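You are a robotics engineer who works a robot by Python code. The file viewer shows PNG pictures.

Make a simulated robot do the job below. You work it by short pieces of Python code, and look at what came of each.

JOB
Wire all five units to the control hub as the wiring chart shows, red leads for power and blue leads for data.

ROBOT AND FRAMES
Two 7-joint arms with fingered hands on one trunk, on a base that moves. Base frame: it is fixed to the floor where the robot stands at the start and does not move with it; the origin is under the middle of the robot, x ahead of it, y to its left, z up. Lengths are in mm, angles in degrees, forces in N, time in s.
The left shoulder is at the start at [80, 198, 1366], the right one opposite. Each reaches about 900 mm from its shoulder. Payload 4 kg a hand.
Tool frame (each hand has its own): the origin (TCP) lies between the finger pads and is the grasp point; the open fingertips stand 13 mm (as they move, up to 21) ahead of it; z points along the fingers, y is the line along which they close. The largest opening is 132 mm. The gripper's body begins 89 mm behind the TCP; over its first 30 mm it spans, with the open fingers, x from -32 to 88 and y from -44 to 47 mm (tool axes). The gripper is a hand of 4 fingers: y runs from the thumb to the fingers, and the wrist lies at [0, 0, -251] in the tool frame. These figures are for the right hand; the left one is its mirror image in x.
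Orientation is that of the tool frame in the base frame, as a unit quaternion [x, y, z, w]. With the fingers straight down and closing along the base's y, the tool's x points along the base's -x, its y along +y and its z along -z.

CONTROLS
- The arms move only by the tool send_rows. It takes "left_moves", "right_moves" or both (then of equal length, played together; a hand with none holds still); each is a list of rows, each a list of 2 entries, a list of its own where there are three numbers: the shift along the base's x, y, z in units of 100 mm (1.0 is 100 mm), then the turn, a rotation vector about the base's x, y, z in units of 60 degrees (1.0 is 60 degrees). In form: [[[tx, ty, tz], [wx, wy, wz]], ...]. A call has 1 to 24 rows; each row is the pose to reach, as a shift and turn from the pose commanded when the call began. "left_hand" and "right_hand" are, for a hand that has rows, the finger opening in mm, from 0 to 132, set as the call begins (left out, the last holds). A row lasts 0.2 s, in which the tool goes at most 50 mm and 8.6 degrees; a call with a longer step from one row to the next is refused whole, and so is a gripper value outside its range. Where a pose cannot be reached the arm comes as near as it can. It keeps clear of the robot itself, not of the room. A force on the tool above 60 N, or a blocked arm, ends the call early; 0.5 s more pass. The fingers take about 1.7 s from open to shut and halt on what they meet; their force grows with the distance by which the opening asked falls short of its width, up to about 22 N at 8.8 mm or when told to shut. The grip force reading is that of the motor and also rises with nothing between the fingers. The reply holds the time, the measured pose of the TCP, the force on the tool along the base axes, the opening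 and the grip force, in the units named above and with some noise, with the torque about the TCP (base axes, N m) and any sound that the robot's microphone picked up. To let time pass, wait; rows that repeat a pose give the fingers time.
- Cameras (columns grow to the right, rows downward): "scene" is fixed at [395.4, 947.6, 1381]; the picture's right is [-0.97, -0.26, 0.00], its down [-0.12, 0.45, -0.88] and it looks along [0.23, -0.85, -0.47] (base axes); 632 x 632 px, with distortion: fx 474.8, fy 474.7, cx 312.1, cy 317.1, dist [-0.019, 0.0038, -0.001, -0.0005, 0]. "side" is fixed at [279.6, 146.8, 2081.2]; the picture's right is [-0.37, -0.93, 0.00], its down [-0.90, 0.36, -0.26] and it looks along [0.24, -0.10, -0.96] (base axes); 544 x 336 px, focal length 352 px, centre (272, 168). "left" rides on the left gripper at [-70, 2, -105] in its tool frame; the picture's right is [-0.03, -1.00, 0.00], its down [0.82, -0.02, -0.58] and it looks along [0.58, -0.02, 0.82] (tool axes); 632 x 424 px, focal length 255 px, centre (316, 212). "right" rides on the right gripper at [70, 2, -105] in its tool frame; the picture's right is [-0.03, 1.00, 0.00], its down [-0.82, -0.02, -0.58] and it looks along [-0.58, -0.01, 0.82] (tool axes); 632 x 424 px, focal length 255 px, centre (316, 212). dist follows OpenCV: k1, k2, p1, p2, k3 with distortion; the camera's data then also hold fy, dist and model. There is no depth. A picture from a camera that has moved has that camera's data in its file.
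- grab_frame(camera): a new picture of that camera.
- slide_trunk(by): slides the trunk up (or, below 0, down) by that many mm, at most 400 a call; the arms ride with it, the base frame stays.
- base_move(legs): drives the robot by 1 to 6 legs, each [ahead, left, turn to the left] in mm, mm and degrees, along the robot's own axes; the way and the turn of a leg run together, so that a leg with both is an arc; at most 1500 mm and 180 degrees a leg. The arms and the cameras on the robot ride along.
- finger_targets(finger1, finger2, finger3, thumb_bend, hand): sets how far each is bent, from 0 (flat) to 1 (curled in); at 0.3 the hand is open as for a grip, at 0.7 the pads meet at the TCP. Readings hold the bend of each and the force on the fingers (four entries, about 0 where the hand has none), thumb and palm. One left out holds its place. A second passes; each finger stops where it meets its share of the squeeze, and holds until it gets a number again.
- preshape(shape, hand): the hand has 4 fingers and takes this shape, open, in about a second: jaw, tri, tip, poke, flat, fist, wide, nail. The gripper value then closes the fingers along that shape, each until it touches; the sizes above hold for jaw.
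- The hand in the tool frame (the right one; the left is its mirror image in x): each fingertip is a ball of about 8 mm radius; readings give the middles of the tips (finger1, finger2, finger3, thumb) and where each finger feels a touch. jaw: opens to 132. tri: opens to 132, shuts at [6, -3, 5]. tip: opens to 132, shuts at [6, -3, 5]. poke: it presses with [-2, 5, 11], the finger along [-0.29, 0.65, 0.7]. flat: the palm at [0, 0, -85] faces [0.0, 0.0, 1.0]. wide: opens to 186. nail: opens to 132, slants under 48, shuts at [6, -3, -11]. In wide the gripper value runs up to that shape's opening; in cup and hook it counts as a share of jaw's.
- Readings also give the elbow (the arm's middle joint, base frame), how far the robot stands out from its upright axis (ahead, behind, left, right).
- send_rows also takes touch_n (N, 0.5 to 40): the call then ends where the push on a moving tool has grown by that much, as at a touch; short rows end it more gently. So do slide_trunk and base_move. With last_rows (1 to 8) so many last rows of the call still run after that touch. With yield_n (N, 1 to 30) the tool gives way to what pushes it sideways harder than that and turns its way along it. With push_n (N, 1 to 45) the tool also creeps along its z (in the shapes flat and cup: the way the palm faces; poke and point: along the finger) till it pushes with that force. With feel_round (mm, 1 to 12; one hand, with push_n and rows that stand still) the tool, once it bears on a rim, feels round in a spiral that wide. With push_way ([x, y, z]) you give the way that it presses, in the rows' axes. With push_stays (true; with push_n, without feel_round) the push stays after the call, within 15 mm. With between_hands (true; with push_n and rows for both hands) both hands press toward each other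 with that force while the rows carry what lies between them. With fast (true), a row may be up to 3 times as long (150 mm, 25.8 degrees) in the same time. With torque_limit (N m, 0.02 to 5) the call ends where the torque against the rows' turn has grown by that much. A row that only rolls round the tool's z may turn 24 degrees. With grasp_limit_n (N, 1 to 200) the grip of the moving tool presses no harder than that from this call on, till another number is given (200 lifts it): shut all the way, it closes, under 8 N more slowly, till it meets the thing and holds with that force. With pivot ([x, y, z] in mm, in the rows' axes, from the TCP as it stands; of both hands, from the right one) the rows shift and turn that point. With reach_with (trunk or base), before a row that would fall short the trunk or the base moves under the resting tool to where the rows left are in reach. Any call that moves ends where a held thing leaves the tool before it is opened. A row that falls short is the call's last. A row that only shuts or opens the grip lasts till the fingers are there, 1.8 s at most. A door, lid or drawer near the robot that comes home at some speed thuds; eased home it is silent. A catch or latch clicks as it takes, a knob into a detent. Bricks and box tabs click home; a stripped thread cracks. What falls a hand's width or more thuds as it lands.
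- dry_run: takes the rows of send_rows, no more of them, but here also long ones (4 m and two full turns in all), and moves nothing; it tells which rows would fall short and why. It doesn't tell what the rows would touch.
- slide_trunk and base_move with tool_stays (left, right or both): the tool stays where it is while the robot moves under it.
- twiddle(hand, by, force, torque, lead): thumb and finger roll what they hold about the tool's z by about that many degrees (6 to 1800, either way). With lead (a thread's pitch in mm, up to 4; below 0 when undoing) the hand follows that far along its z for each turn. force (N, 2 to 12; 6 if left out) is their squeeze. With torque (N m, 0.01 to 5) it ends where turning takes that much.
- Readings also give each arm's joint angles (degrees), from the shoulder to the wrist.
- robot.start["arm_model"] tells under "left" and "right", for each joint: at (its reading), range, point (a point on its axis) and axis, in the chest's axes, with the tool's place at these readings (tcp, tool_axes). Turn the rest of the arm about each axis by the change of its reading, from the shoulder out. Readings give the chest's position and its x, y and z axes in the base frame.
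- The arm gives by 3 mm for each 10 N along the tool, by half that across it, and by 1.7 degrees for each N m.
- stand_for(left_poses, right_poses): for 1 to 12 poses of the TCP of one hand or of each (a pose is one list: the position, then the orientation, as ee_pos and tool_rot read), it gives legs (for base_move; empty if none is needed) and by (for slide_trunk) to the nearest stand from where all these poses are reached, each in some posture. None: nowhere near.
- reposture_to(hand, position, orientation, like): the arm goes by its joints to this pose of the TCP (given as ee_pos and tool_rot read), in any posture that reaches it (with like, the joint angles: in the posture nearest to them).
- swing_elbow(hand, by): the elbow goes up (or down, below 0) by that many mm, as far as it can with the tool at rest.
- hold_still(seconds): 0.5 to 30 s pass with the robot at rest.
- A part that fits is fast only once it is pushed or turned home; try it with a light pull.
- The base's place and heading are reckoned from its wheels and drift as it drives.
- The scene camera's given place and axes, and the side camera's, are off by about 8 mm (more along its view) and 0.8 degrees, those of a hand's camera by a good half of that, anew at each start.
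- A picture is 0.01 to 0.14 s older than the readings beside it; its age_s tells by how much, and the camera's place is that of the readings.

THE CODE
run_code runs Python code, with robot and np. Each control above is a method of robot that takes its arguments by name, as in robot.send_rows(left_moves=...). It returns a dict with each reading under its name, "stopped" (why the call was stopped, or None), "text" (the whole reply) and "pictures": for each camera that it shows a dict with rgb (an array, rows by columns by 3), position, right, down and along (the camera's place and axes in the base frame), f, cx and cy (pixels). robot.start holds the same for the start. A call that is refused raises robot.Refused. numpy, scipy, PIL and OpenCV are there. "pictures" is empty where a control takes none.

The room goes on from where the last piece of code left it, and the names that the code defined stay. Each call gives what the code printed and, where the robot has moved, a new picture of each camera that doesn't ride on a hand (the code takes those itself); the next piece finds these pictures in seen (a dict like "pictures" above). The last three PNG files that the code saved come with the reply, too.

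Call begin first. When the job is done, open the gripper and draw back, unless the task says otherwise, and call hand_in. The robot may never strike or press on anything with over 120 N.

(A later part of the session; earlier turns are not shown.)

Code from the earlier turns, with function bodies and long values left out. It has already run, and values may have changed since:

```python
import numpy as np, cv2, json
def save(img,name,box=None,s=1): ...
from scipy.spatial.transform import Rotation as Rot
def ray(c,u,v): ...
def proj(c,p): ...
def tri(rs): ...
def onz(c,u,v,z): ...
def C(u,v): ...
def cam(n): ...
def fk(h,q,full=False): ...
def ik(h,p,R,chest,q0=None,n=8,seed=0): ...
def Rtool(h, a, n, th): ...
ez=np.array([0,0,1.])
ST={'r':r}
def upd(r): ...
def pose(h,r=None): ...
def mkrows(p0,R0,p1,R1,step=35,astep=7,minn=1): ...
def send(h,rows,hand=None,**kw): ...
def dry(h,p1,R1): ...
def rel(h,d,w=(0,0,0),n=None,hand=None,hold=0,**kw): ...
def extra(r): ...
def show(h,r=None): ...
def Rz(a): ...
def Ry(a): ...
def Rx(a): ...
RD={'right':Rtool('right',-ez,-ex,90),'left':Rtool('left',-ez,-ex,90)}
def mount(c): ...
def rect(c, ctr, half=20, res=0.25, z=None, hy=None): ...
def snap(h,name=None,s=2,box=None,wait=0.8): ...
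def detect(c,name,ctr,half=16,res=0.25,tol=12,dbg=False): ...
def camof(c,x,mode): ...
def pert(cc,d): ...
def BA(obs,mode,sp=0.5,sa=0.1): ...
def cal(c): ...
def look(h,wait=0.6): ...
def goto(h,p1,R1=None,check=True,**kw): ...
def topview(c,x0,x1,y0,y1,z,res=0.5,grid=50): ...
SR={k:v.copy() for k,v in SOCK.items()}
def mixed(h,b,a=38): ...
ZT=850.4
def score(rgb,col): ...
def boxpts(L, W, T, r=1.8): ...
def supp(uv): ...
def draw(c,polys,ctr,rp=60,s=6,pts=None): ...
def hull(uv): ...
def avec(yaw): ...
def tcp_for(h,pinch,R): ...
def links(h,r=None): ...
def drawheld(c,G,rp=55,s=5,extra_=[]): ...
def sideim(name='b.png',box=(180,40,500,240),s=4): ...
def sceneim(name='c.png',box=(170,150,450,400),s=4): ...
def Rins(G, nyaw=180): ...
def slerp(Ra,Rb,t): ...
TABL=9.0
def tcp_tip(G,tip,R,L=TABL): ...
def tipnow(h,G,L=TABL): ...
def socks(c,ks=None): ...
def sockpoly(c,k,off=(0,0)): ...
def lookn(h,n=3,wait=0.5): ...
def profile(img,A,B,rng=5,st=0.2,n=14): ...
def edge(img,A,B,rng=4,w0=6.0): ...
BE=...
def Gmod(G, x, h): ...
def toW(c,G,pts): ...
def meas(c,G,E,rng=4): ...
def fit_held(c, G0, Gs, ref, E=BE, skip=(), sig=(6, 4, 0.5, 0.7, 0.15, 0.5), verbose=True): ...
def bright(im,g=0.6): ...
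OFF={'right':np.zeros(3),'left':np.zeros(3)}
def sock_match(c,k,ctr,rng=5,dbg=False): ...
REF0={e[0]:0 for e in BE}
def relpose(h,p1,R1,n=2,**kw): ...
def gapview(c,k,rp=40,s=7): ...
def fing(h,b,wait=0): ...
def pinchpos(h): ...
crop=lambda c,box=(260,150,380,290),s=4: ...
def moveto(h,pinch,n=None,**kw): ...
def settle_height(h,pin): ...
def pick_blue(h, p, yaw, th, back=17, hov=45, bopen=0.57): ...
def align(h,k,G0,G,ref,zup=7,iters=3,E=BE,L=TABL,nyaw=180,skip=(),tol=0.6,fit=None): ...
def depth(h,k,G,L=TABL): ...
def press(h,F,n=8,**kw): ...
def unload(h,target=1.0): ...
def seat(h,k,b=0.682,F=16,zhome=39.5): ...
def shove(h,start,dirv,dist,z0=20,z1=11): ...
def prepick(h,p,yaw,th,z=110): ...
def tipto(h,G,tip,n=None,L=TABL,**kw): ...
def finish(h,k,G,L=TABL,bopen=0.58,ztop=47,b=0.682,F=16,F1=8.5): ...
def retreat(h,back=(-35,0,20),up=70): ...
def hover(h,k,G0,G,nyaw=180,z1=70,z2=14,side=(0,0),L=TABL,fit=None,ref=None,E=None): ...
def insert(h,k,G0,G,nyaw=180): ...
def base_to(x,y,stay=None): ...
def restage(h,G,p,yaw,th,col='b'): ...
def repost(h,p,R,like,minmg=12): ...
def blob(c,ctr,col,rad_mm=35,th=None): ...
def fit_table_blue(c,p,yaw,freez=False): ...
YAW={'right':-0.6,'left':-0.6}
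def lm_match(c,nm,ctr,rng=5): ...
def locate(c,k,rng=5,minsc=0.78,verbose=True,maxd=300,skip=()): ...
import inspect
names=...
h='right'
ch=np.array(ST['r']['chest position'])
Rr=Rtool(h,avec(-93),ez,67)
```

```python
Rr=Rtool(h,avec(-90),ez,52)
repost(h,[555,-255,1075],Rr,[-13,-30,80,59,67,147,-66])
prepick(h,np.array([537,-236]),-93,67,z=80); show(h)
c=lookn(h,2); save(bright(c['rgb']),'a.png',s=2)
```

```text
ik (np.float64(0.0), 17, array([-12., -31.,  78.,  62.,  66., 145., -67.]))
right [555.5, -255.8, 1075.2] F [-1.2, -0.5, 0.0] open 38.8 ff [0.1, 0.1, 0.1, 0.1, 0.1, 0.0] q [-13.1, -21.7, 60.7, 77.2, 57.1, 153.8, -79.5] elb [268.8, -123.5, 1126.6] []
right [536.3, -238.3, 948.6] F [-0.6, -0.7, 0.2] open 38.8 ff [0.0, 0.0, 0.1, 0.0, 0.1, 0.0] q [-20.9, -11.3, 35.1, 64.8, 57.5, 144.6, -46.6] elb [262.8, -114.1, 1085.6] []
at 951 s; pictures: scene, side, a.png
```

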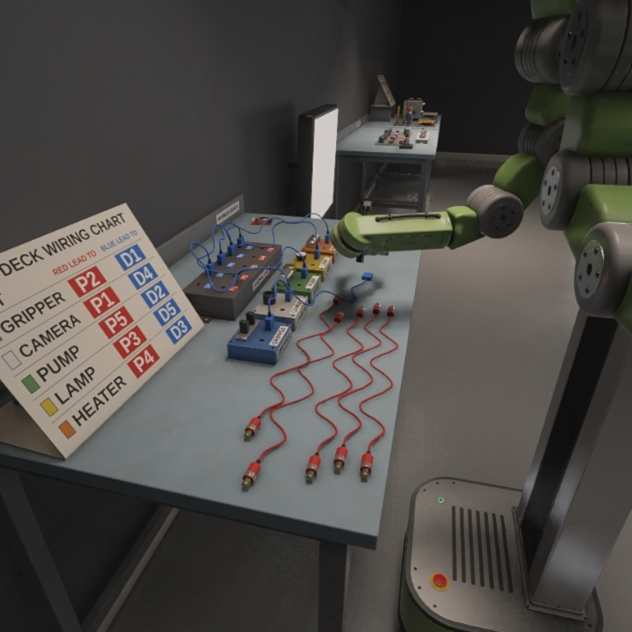

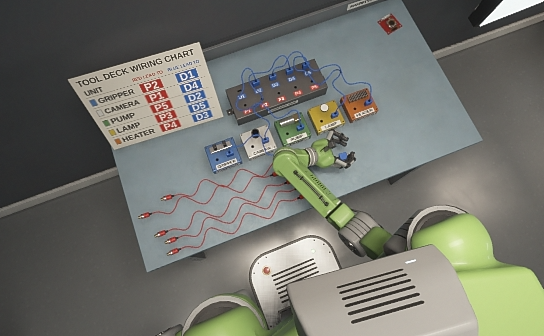

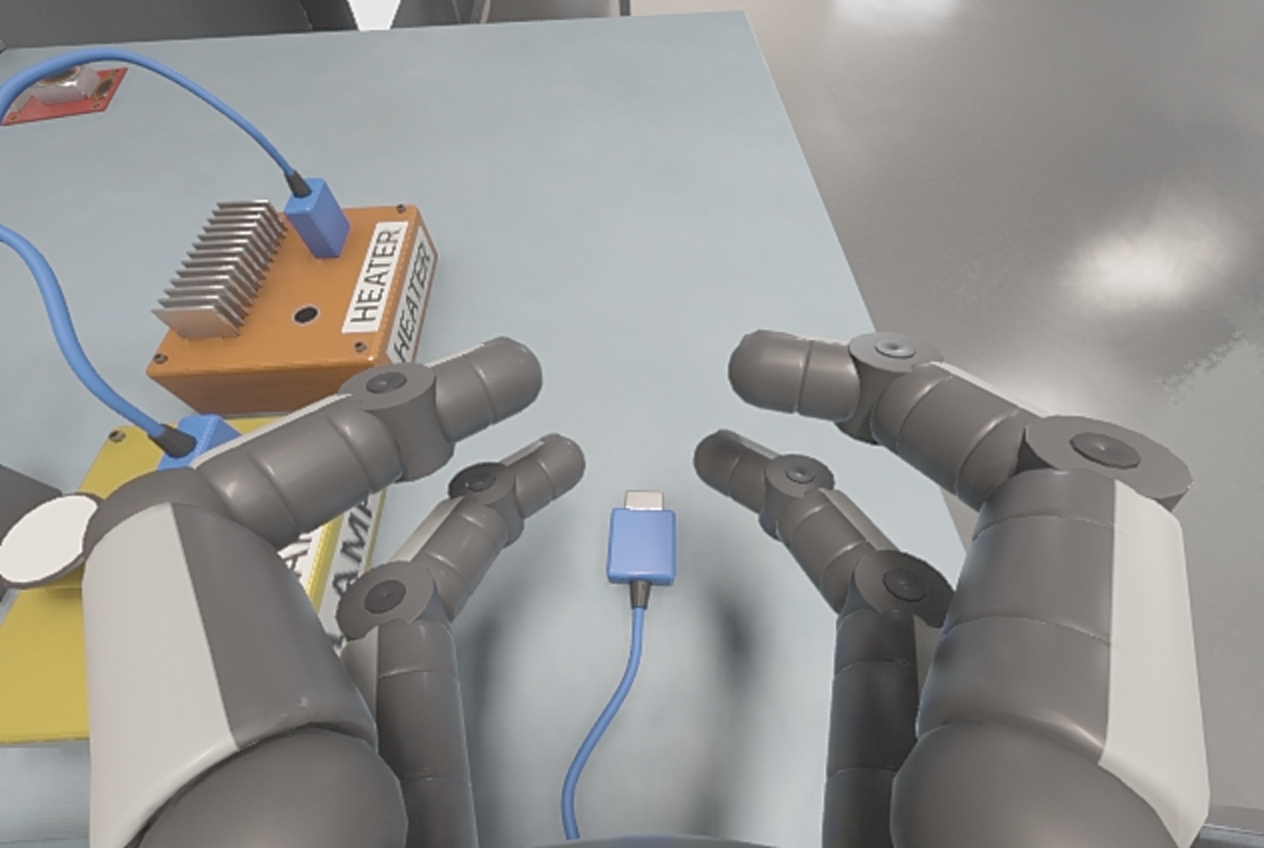

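```python
s,yw,im=fit_table_blue(c,np.array([537,-236]),-93)
G0,c0,im=pick_blue(h,s-14*avec(yw),yw,67,back=18)
print(G0[0]); 
moveto(h,pinchpos(h)+[0,0,15]); moveto(h,pinchpos(h)+[0,15,45])
c=lookn(h,2); G=fit_held(c,G0,G0,REF0,BE); save(np.hstack([bright(im),bright(drawheld(c,G))]),'a.png'); show(h)
```

```text
plug [ 533.7  -251.73  856.4 ] yaw -97.3 off -0.11 rms 0.21
plug [ 533.92 -252.67  856.4 ] yaw -97.6 off 0.04 rms 0.22
plug [ 534.22 -251.33  856.4 ] yaw -97.2 off -0.03 rms 0.22
pinch height 9.5 ff [0.0, 0.0] off xy [-0.33 -0.88]
grip [7.1, 7.2] [[-17.9, 18.1, 3.2], [-18.0, -19.0, 4.1]] [-0.06, -0.17, -0.46]
plug [ 534.26 -251.2   856.4 ] yaw -97.3 off 0.28 rms 0.55
[-14.45  -0.24  21.92]
held: pitch,yaw,ax,lat,nrm,roll [ 1.2   1.48 -0.12 -0.23  0.04  0.16] res [ 0.  -0.1  0.6 -0.7 -0.1 -0.2 -0.1  0.1 -2.6  0.2  1.4 -1.1]
right [536.2, -220.3, 938.7] F [-0.7, -0.4, 0.2] open 39.3 ff [0.0, 7.1, 7.1, 0.1, 0.0, 0.0] q [-22.3, -7.2, 35.8, 57.2, 53.1, 153.5, -48.0] elb [284.7, -102.1, 1095.0] []
at 964 s; pictures: scene, side, a.png
```

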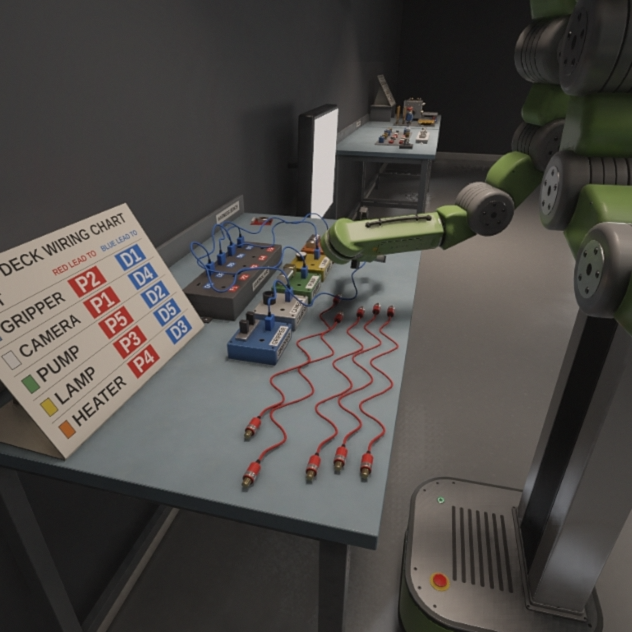

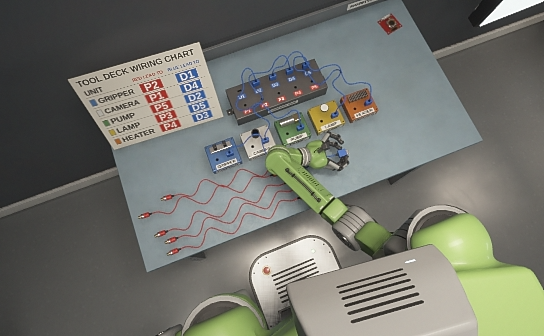

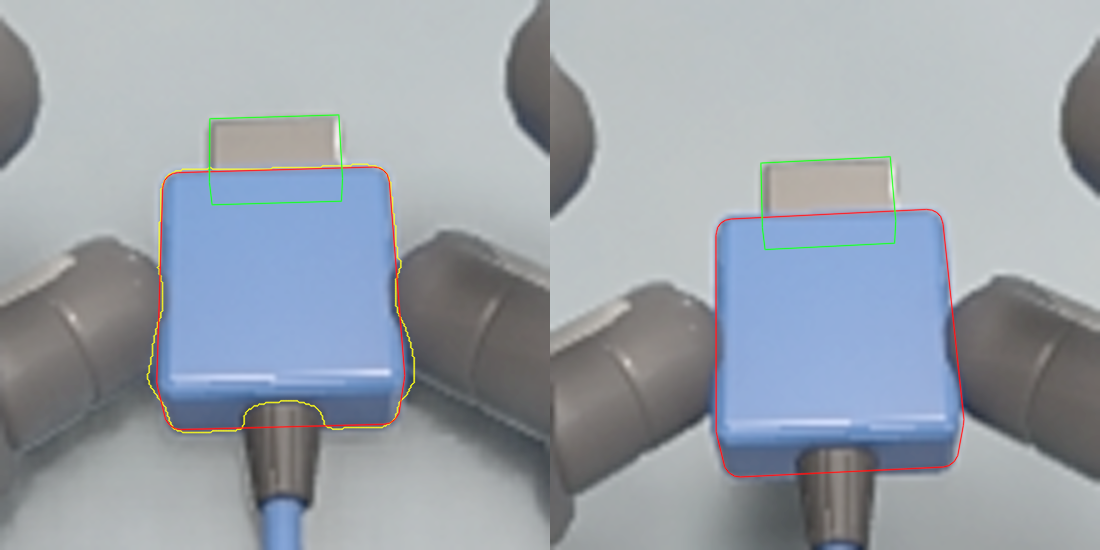

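```python
Ri=Rins(G,180)
R0=pose(h)[1]
Rm=Rot.from_matrix(R0); Rm=(Rot.from_rotvec(0.5*(Rot.from_matrix(Ri)*Rm.inv()).as_rotvec())*Rm).as_matrix()
goto(h,tcp_for(h,[570,-200,1000],Rm),Rm,step=20); show(h)
goto(h,tcp_tip(G,[610,-130,1040],Ri),Ri,step=20); show(h)
for bx,by in((215,60),(215,120),(230,90)):
    ch=np.array(ST['r']['chest position'])+[bx-121,by-62,0]
    print(bx,by,ik(h,tcp_tip(G,SR['D1']+OFF[h],Ri),Ri,ch,q0=np.array(ST['r'][h+'_joint angles']),n=1)[0])
c=lookn(h,2); save(bright(c['rgb']),'a.png',s=2); sideim()
```

```text
right [556.9, -207.3, 1011.0] F [-0.6, -0.2, 0.6] open 39.3 ff [0.0, 7.2, 7.2, 0.0, 0.0, 0.0] q [-6.7, -22.0, 68.7, 66.5, 75.2, 164.9, -29.6] elb [284.8, -127.9, 1147.6] []
right [586.7, -130.4, 1064.2] F [0.1, 0.2, 0.0] open 39.3 ff [0.1, 7.3, 7.3, 0.1, 0.1, 0.0] q [-0.6, -9.4, 28.1, 122.1, 113.5, 157.4, 23.3] elb [261.6, -137.4, 1079.5] []
215 60 (np.float64(0.0), 20, array([-19.,  30.,   1.,  73., 144.,  97.,  79.]))
215 120 (np.float64(0.0), 18, array([-12.,  27.,   1.,  78., 146.,  98.,  72.]))
230 90 (np.float64(0.0), 20, array([-16.,  26.,   1.,  80., 144., 100.,  75.]))
at 969 s; pictures: scene, side, a.png, b.png
```

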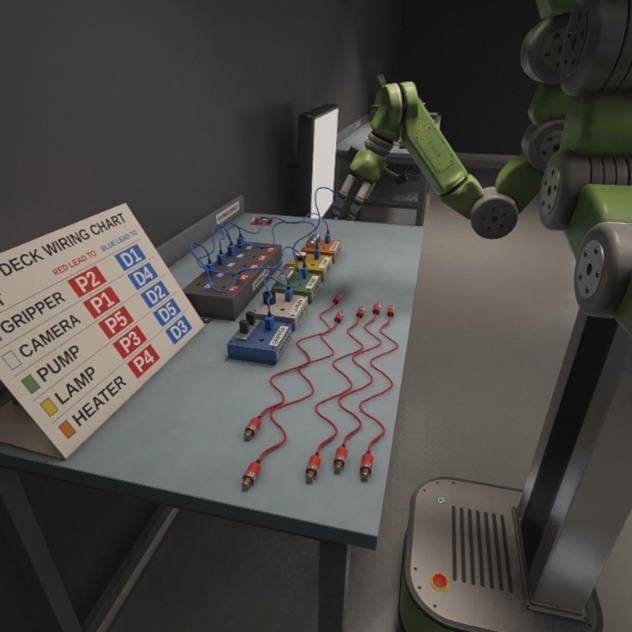

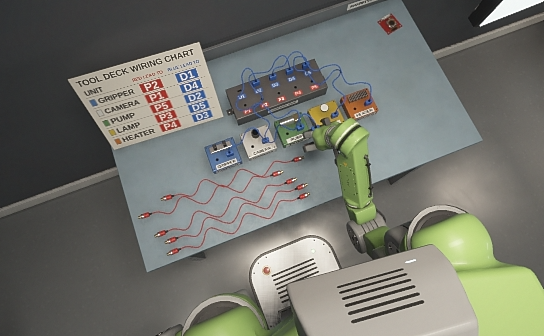

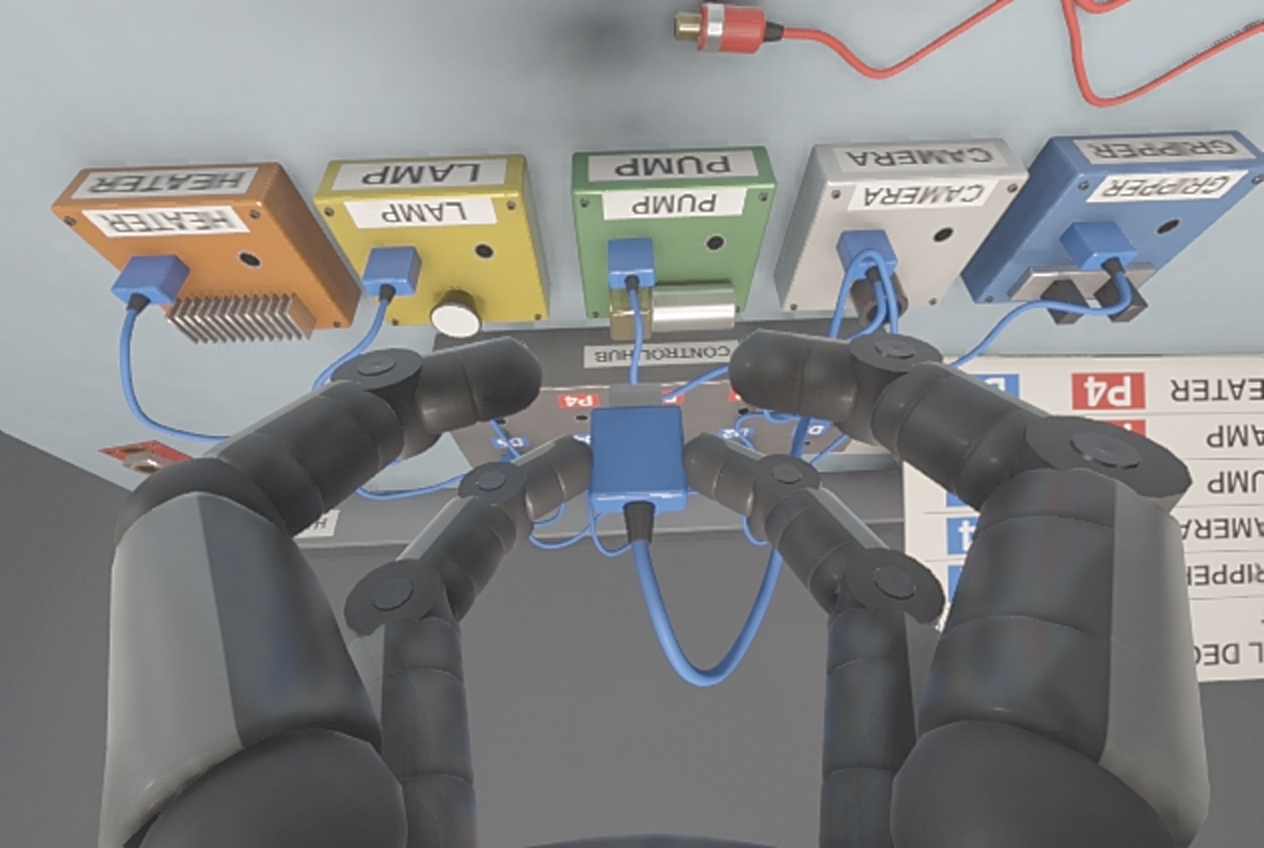

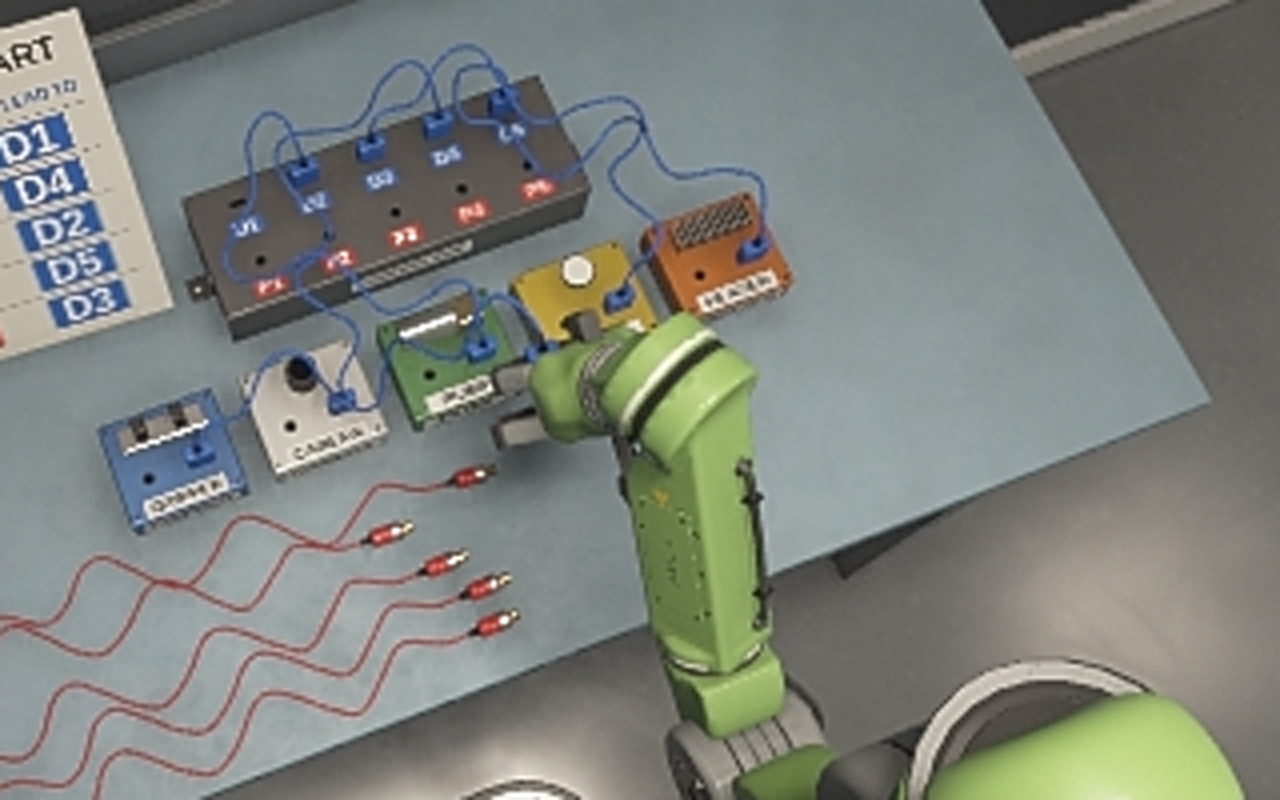

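```python
base_to(215,90)
goto(h,tcp_tip(G,[800,-10,1060],Ri),Ri,step=20); show(h)
c=lookn(h,2); sp,sy,ob=locate(c,'D1',rng=12); G=fit_held(c,G0,G,REF0,BE); save(bright(c['rgb']),'a.png',s=2); sideim(); sceneim()
```

```text
base [217.2, 86.9, 0.0] None []
right [778.2, -11.1, 1083.3] F [-0.4, -0.2, 0.0] open 39.3 ff [0.0, 7.1, 7.2, 0.0, 0.0, 0.1] q [-13.1, 12.4, 21.5, 104.7, 112.1, 152.0, 37.2] elb [450.5, -72.2, 1107.9] []
sock D1 off [  2.96 -13.66  -0.66  -0.96] P1:0.97 P3:0.97 P4:0.95 P5:0.82 LP1:0.89 LD1:0.96 LP2:0.86 LP3:0.97 LD3:0.95 LD4:0.96 res 0.6
held: pitch,yaw,ax,lat,nrm,roll [ 2.58 -0.08 -0.18 -0.01  0.03 -0.02] res [ 0.   0.6 -0.4 -0.   0.1 -0.3  0.2 -0.5 -0.1  0.1  1.  -1. ]
at 975 s; pictures: scene, side, a.png, b.png, c.png
```

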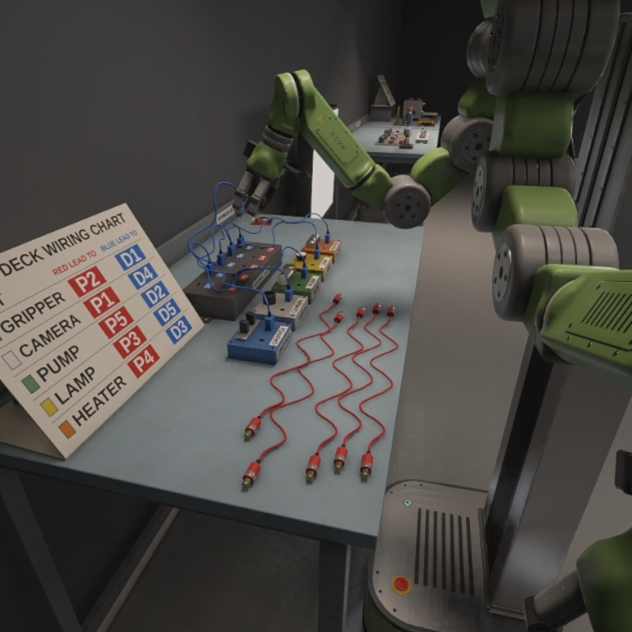

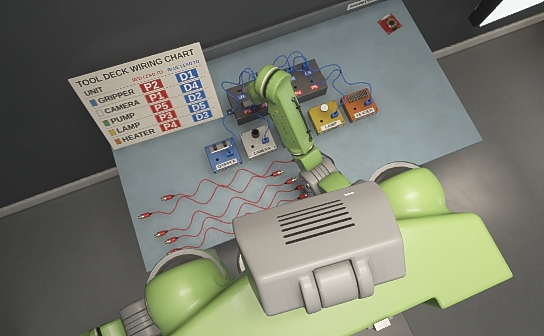

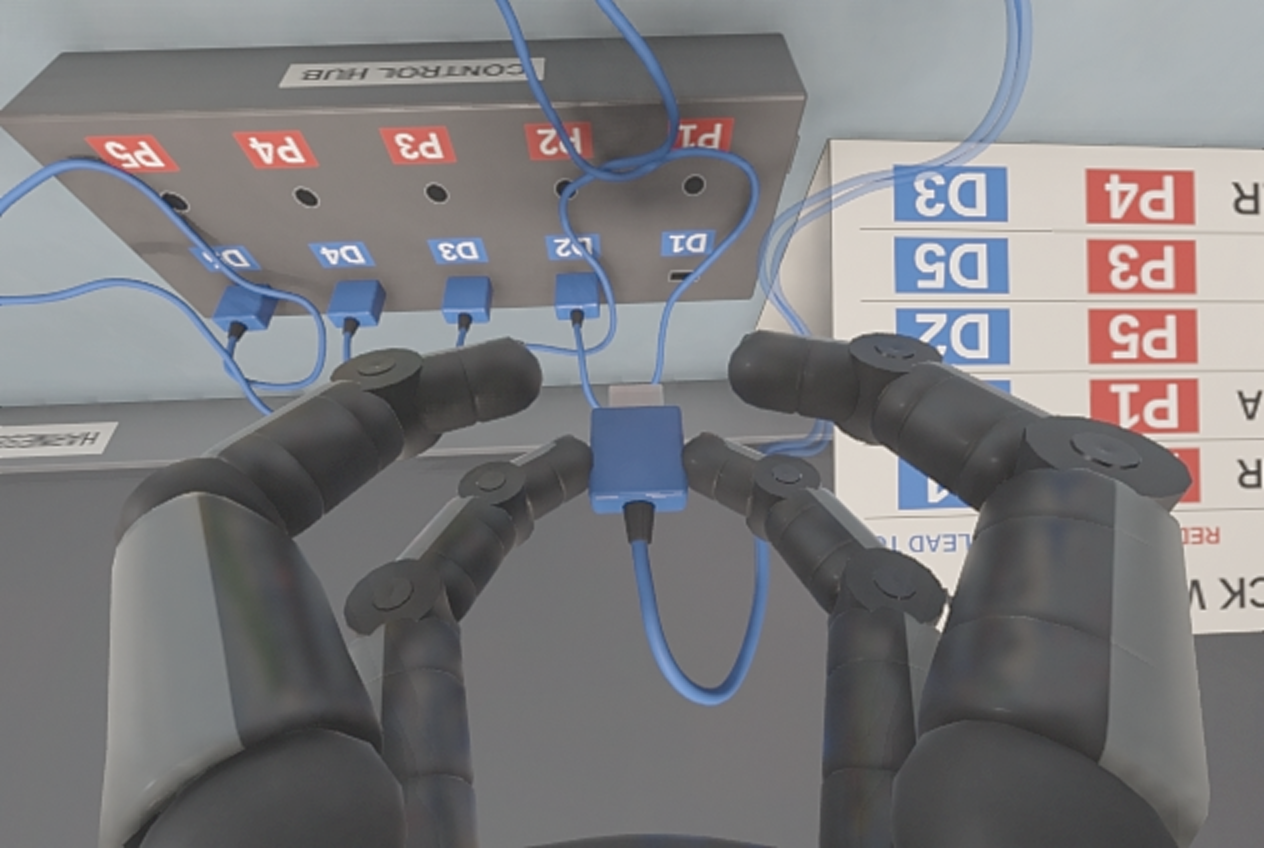

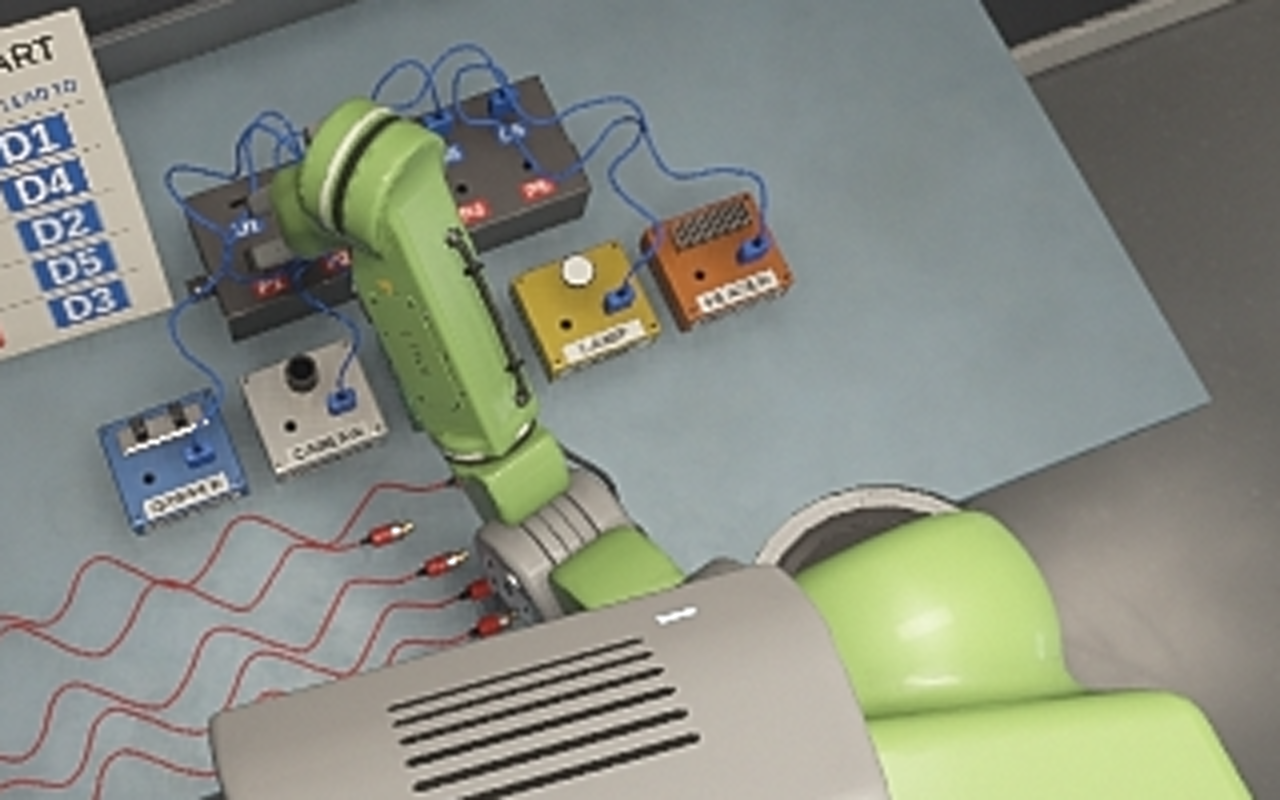

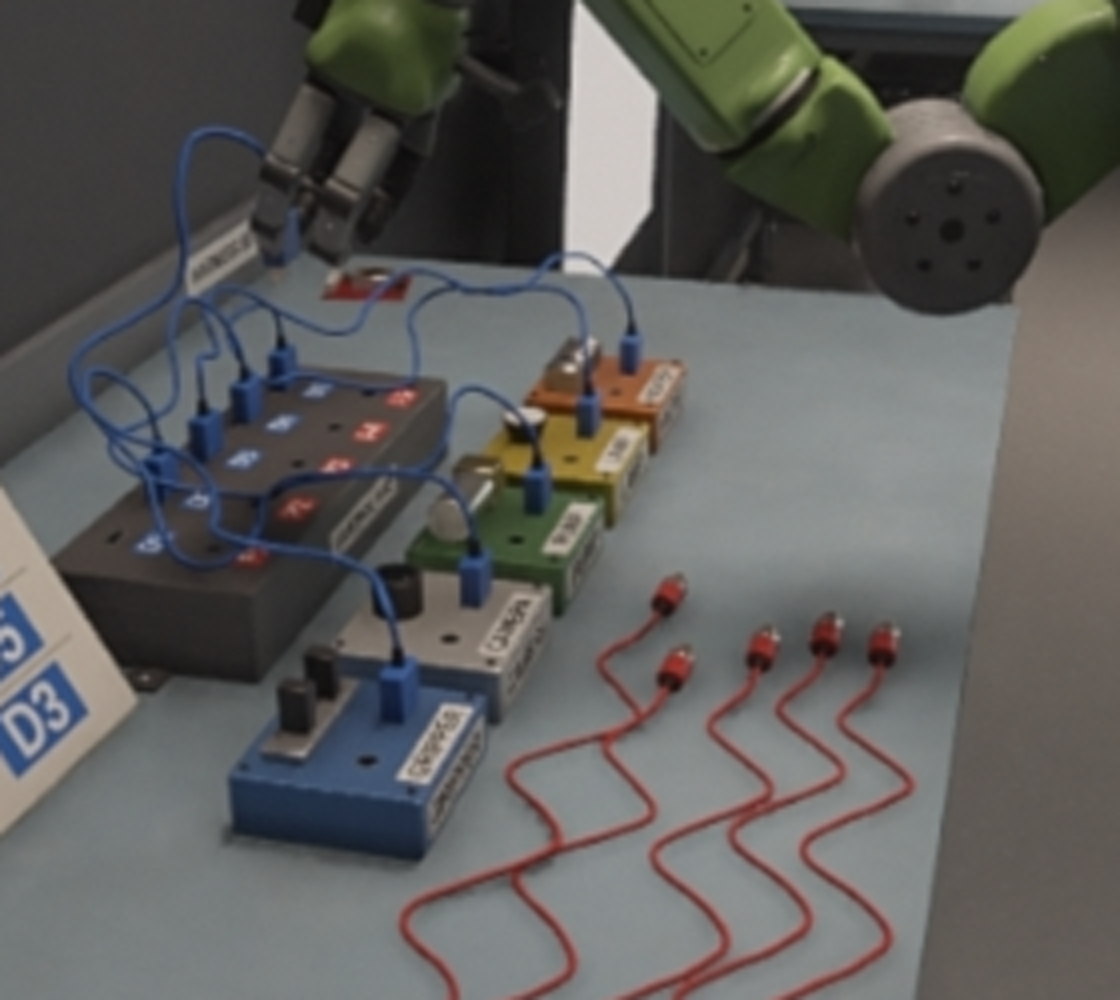

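```python
OFF[h]=sp-SR['D1']; YAW[h]=sy
print('chart corner',onz(c,415,70,ZT), 'D1',sp)
cA=c
Ri=Rins(G,180+sy)
goto(h,tcp_tip(G,sp+[-10,0,115],Ri),Ri,step=15)
c=lookn(h,2); sp,sy,ob=locate(c,'D1',rng=8); G=fit_held(c,G0,G,REF0,BE); save(bright(c['rgb']),'a.png',s=2); sceneim(box=(170,170,330,330),s=6); show(h)
```

```text
chart corner [853.46 114.93 850.4 ] D1 [899.48  24.31 909.48]
sock D1 off [  3.74 -12.86  -0.18  -0.9 ] LD1:0.90 LD3:0.94 LD4:0.98 res 0.2
held: pitch,yaw,ax,lat,nrm,roll [ 3.19 -0.03 -0.18  0.01  0.03 -0.09] res [ 0.   0.  -0.2 -0.   0.2 -0.2  0.  -0.5 -0.1  0.1  1.  -0.9]
right [867.6, 24.6, 1048.4] F [0.4, -0.8, -0.5] open 39.3 ff [0.0, 7.2, 7.1, 0.0, 0.1, 0.0] q [-15.9, 29.4, 6.3, 89.2, 129.3, 124.4, 60.6] elb [494.6, -50.1, 1131.2] []
at 978 s; pictures: scene, side, a.png, c.png
```

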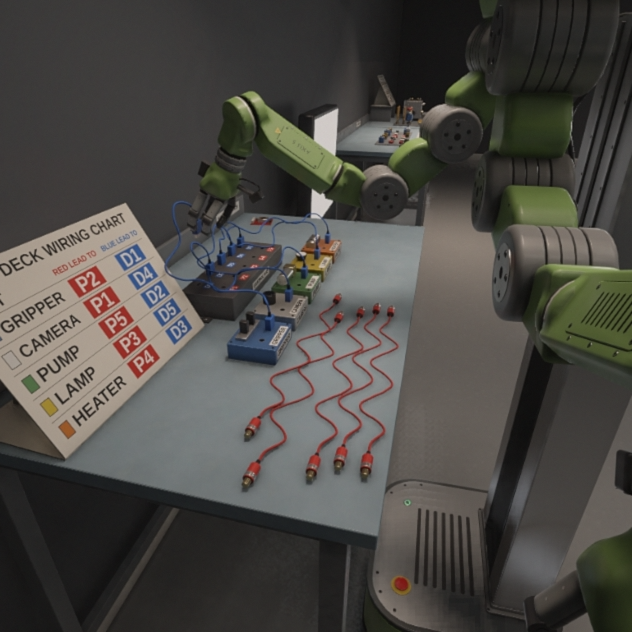

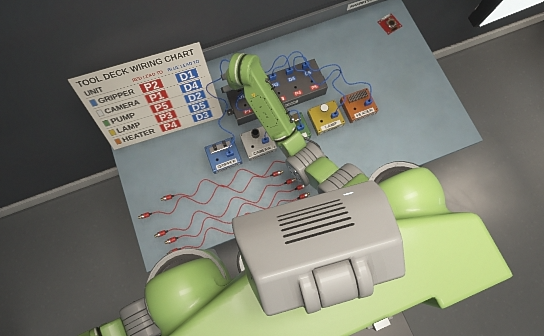

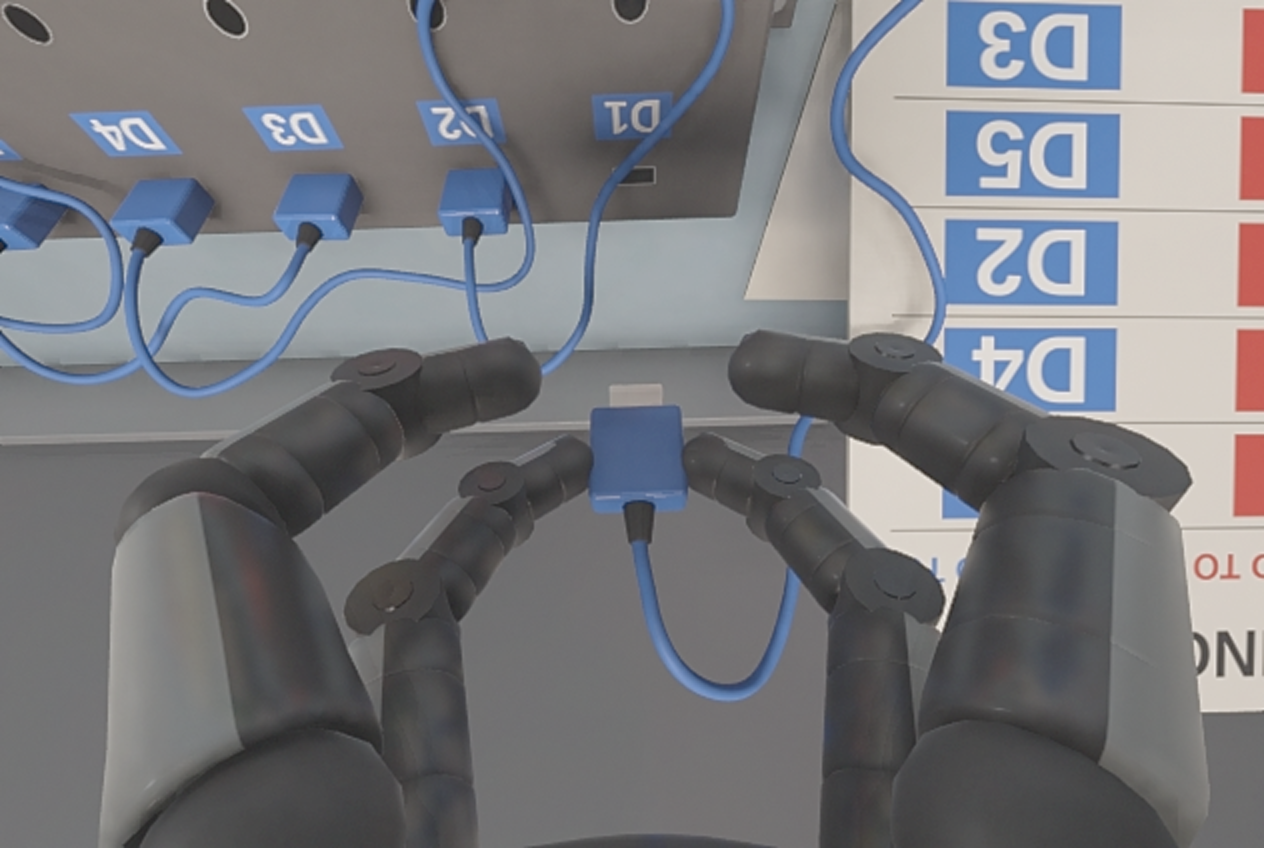

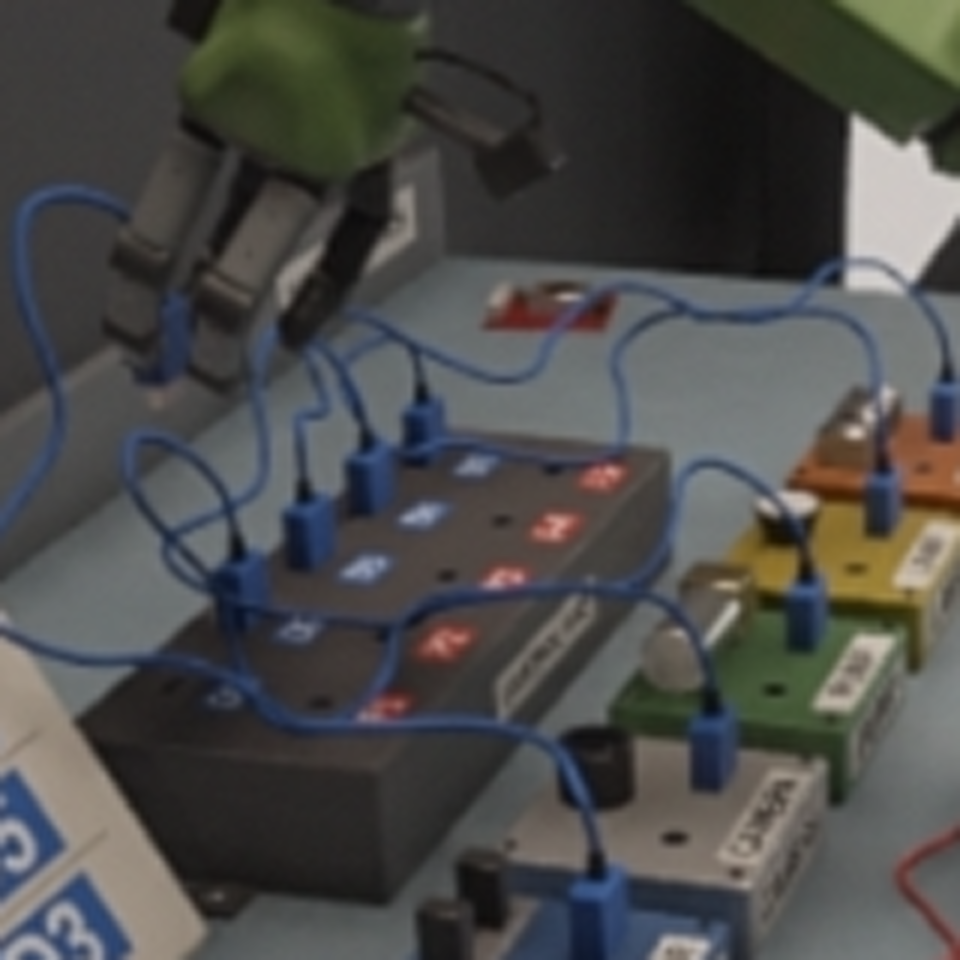

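```python
OFF[h]=sp-SR['D1']
Ri=Rins(G,180+sy)
goto(h,tcp_tip(G,sp+[8,22,70],Ri),Ri,step=15)
r=tipto(h,G,sp+[8,22,14],touch_n=3)
c1=lookn(h,2); show(h)
save(bright(c1['rgb']),'a.png',s=2); sceneim(box=(170,200,290,320),s=8)
```

```text
right [885.1, 48.5, 945.6] F [0.5, -0.6, 0.2] open 39.3 ff [0.0, 7.1, 7.2, 0.0, 0.1, 0.0] q [-18.2, 31.6, -2.7, 77.4, 141.6, 97.7, 79.5] elb [486.2, -44.7, 1120.4] []
at 982 s; pictures: scene, side, a.png, c.png
```

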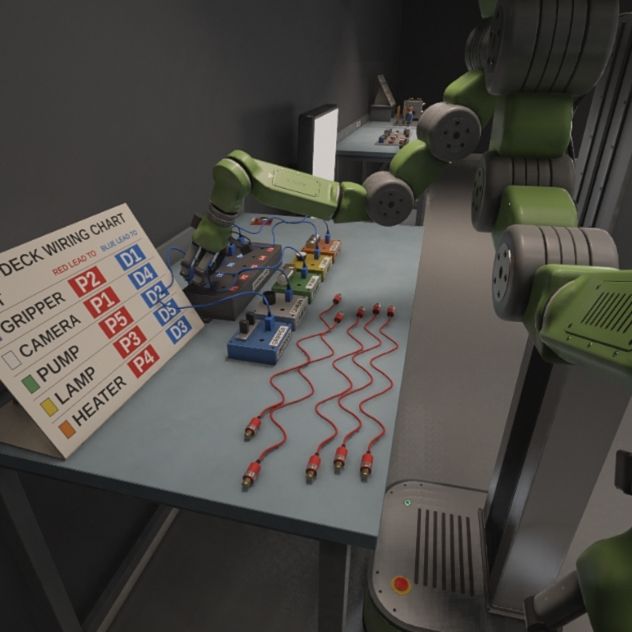

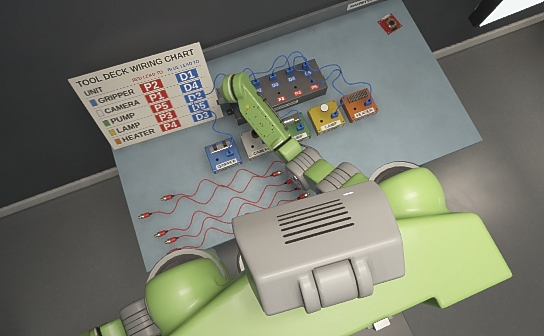

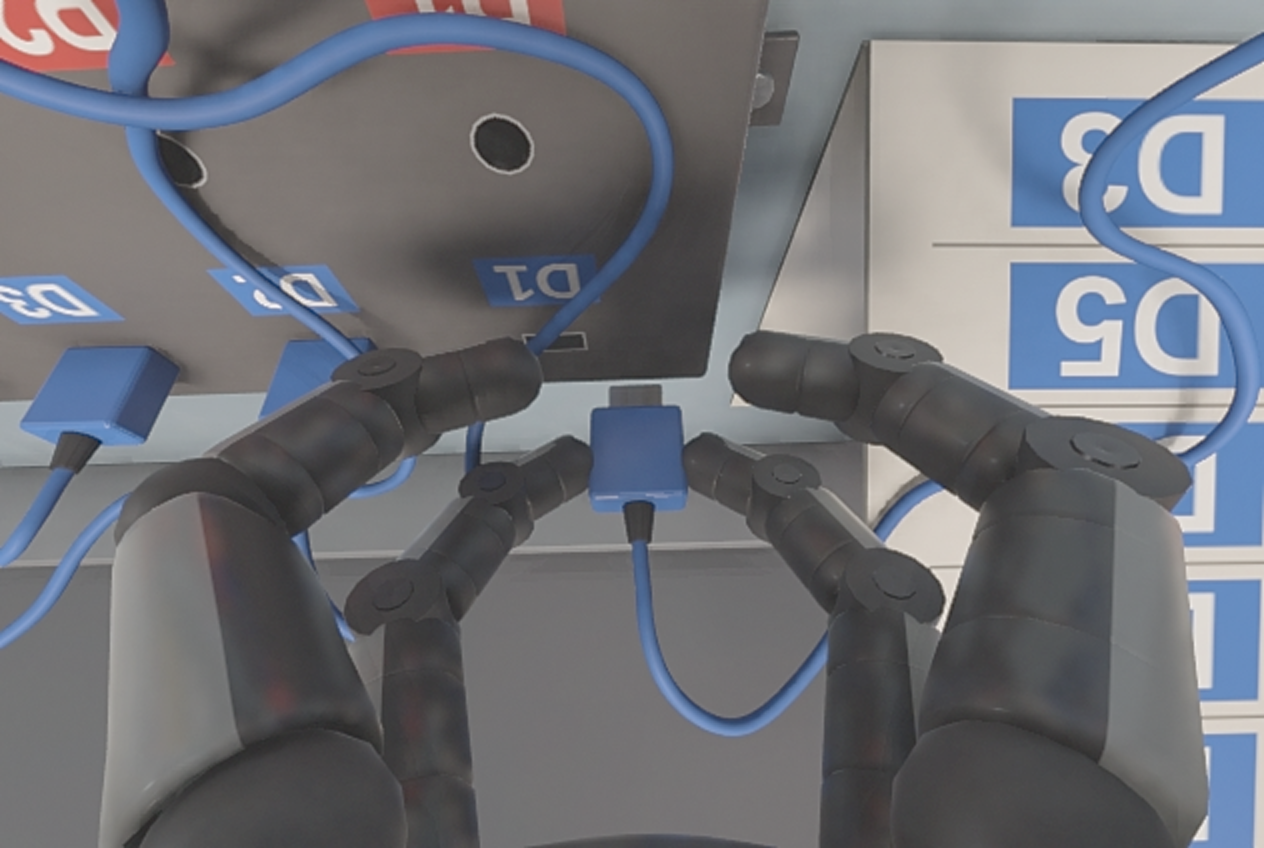

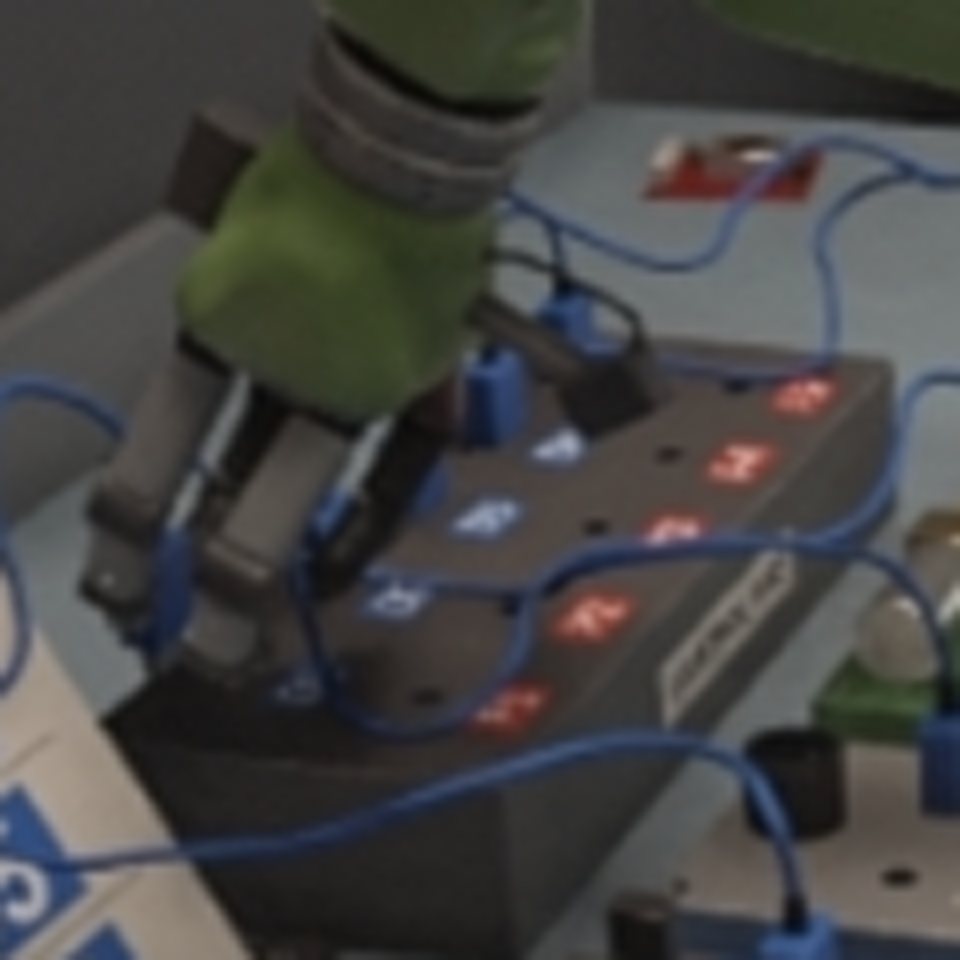

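```python
sp,sy,ob=locate(c1,'D1',rng=6); G=fit_held(c1,G0,G,REF0,BE)
tipto(h,G,sp+[5,20,7],touch_n=3); tipto(h,G,sp+[0,0,7],n=6,touch_n=3)
c=lookn(h,2); sp,sy,ob=locate(c,'D1'); G=fit_held(c,G0,G,REF0,BE); print(tipnow(h,G)-sp); show(h)
save(bright(c['rgb']),'a.png',s=2); save(bright(drawheld(c,G,70,6)),'b.png')
```

```text
sock D1 off [  3.13 -14.04  -0.2   -0.95] P1:0.93 res 0.0
held: pitch,yaw,ax,lat,nrm,roll [ 4.74  0.15 -0.35  0.02  0.03 -0.01] res [-2.  -0.1  0.1 -0.1  0.1 -0.4  0.2 -0.3 -0.1  0.1  0.3 -0.3]
sock D1 off [  3.55 -13.33  -0.54  -0.95] P1:0.92 LD3:0.94 res 0.1
held: pitch,yaw,ax,lat,nrm,roll [ 3.41  0.17 -0.21  0.01  0.03 -0.01] res [-0.  -0.1  0.  -0.1  0.1 -0.3  0.1 -0.3 -0.   0.   0.4 -0.4]
[0.83 0.05 9.77]
right [879.3, 25.6, 941.6] F [-0.5, -0.1, -0.9] open 39.3 ff [0.0, 7.2, 7.2, 0.1, 0.0, 0.0] q [-15.9, 28.7, -1.9, 80.5, 142.2, 98.5, 76.7] elb [476.5, -57.9, 1110.3] []
at 985 s; pictures: scene, side, a.png, b.png
```

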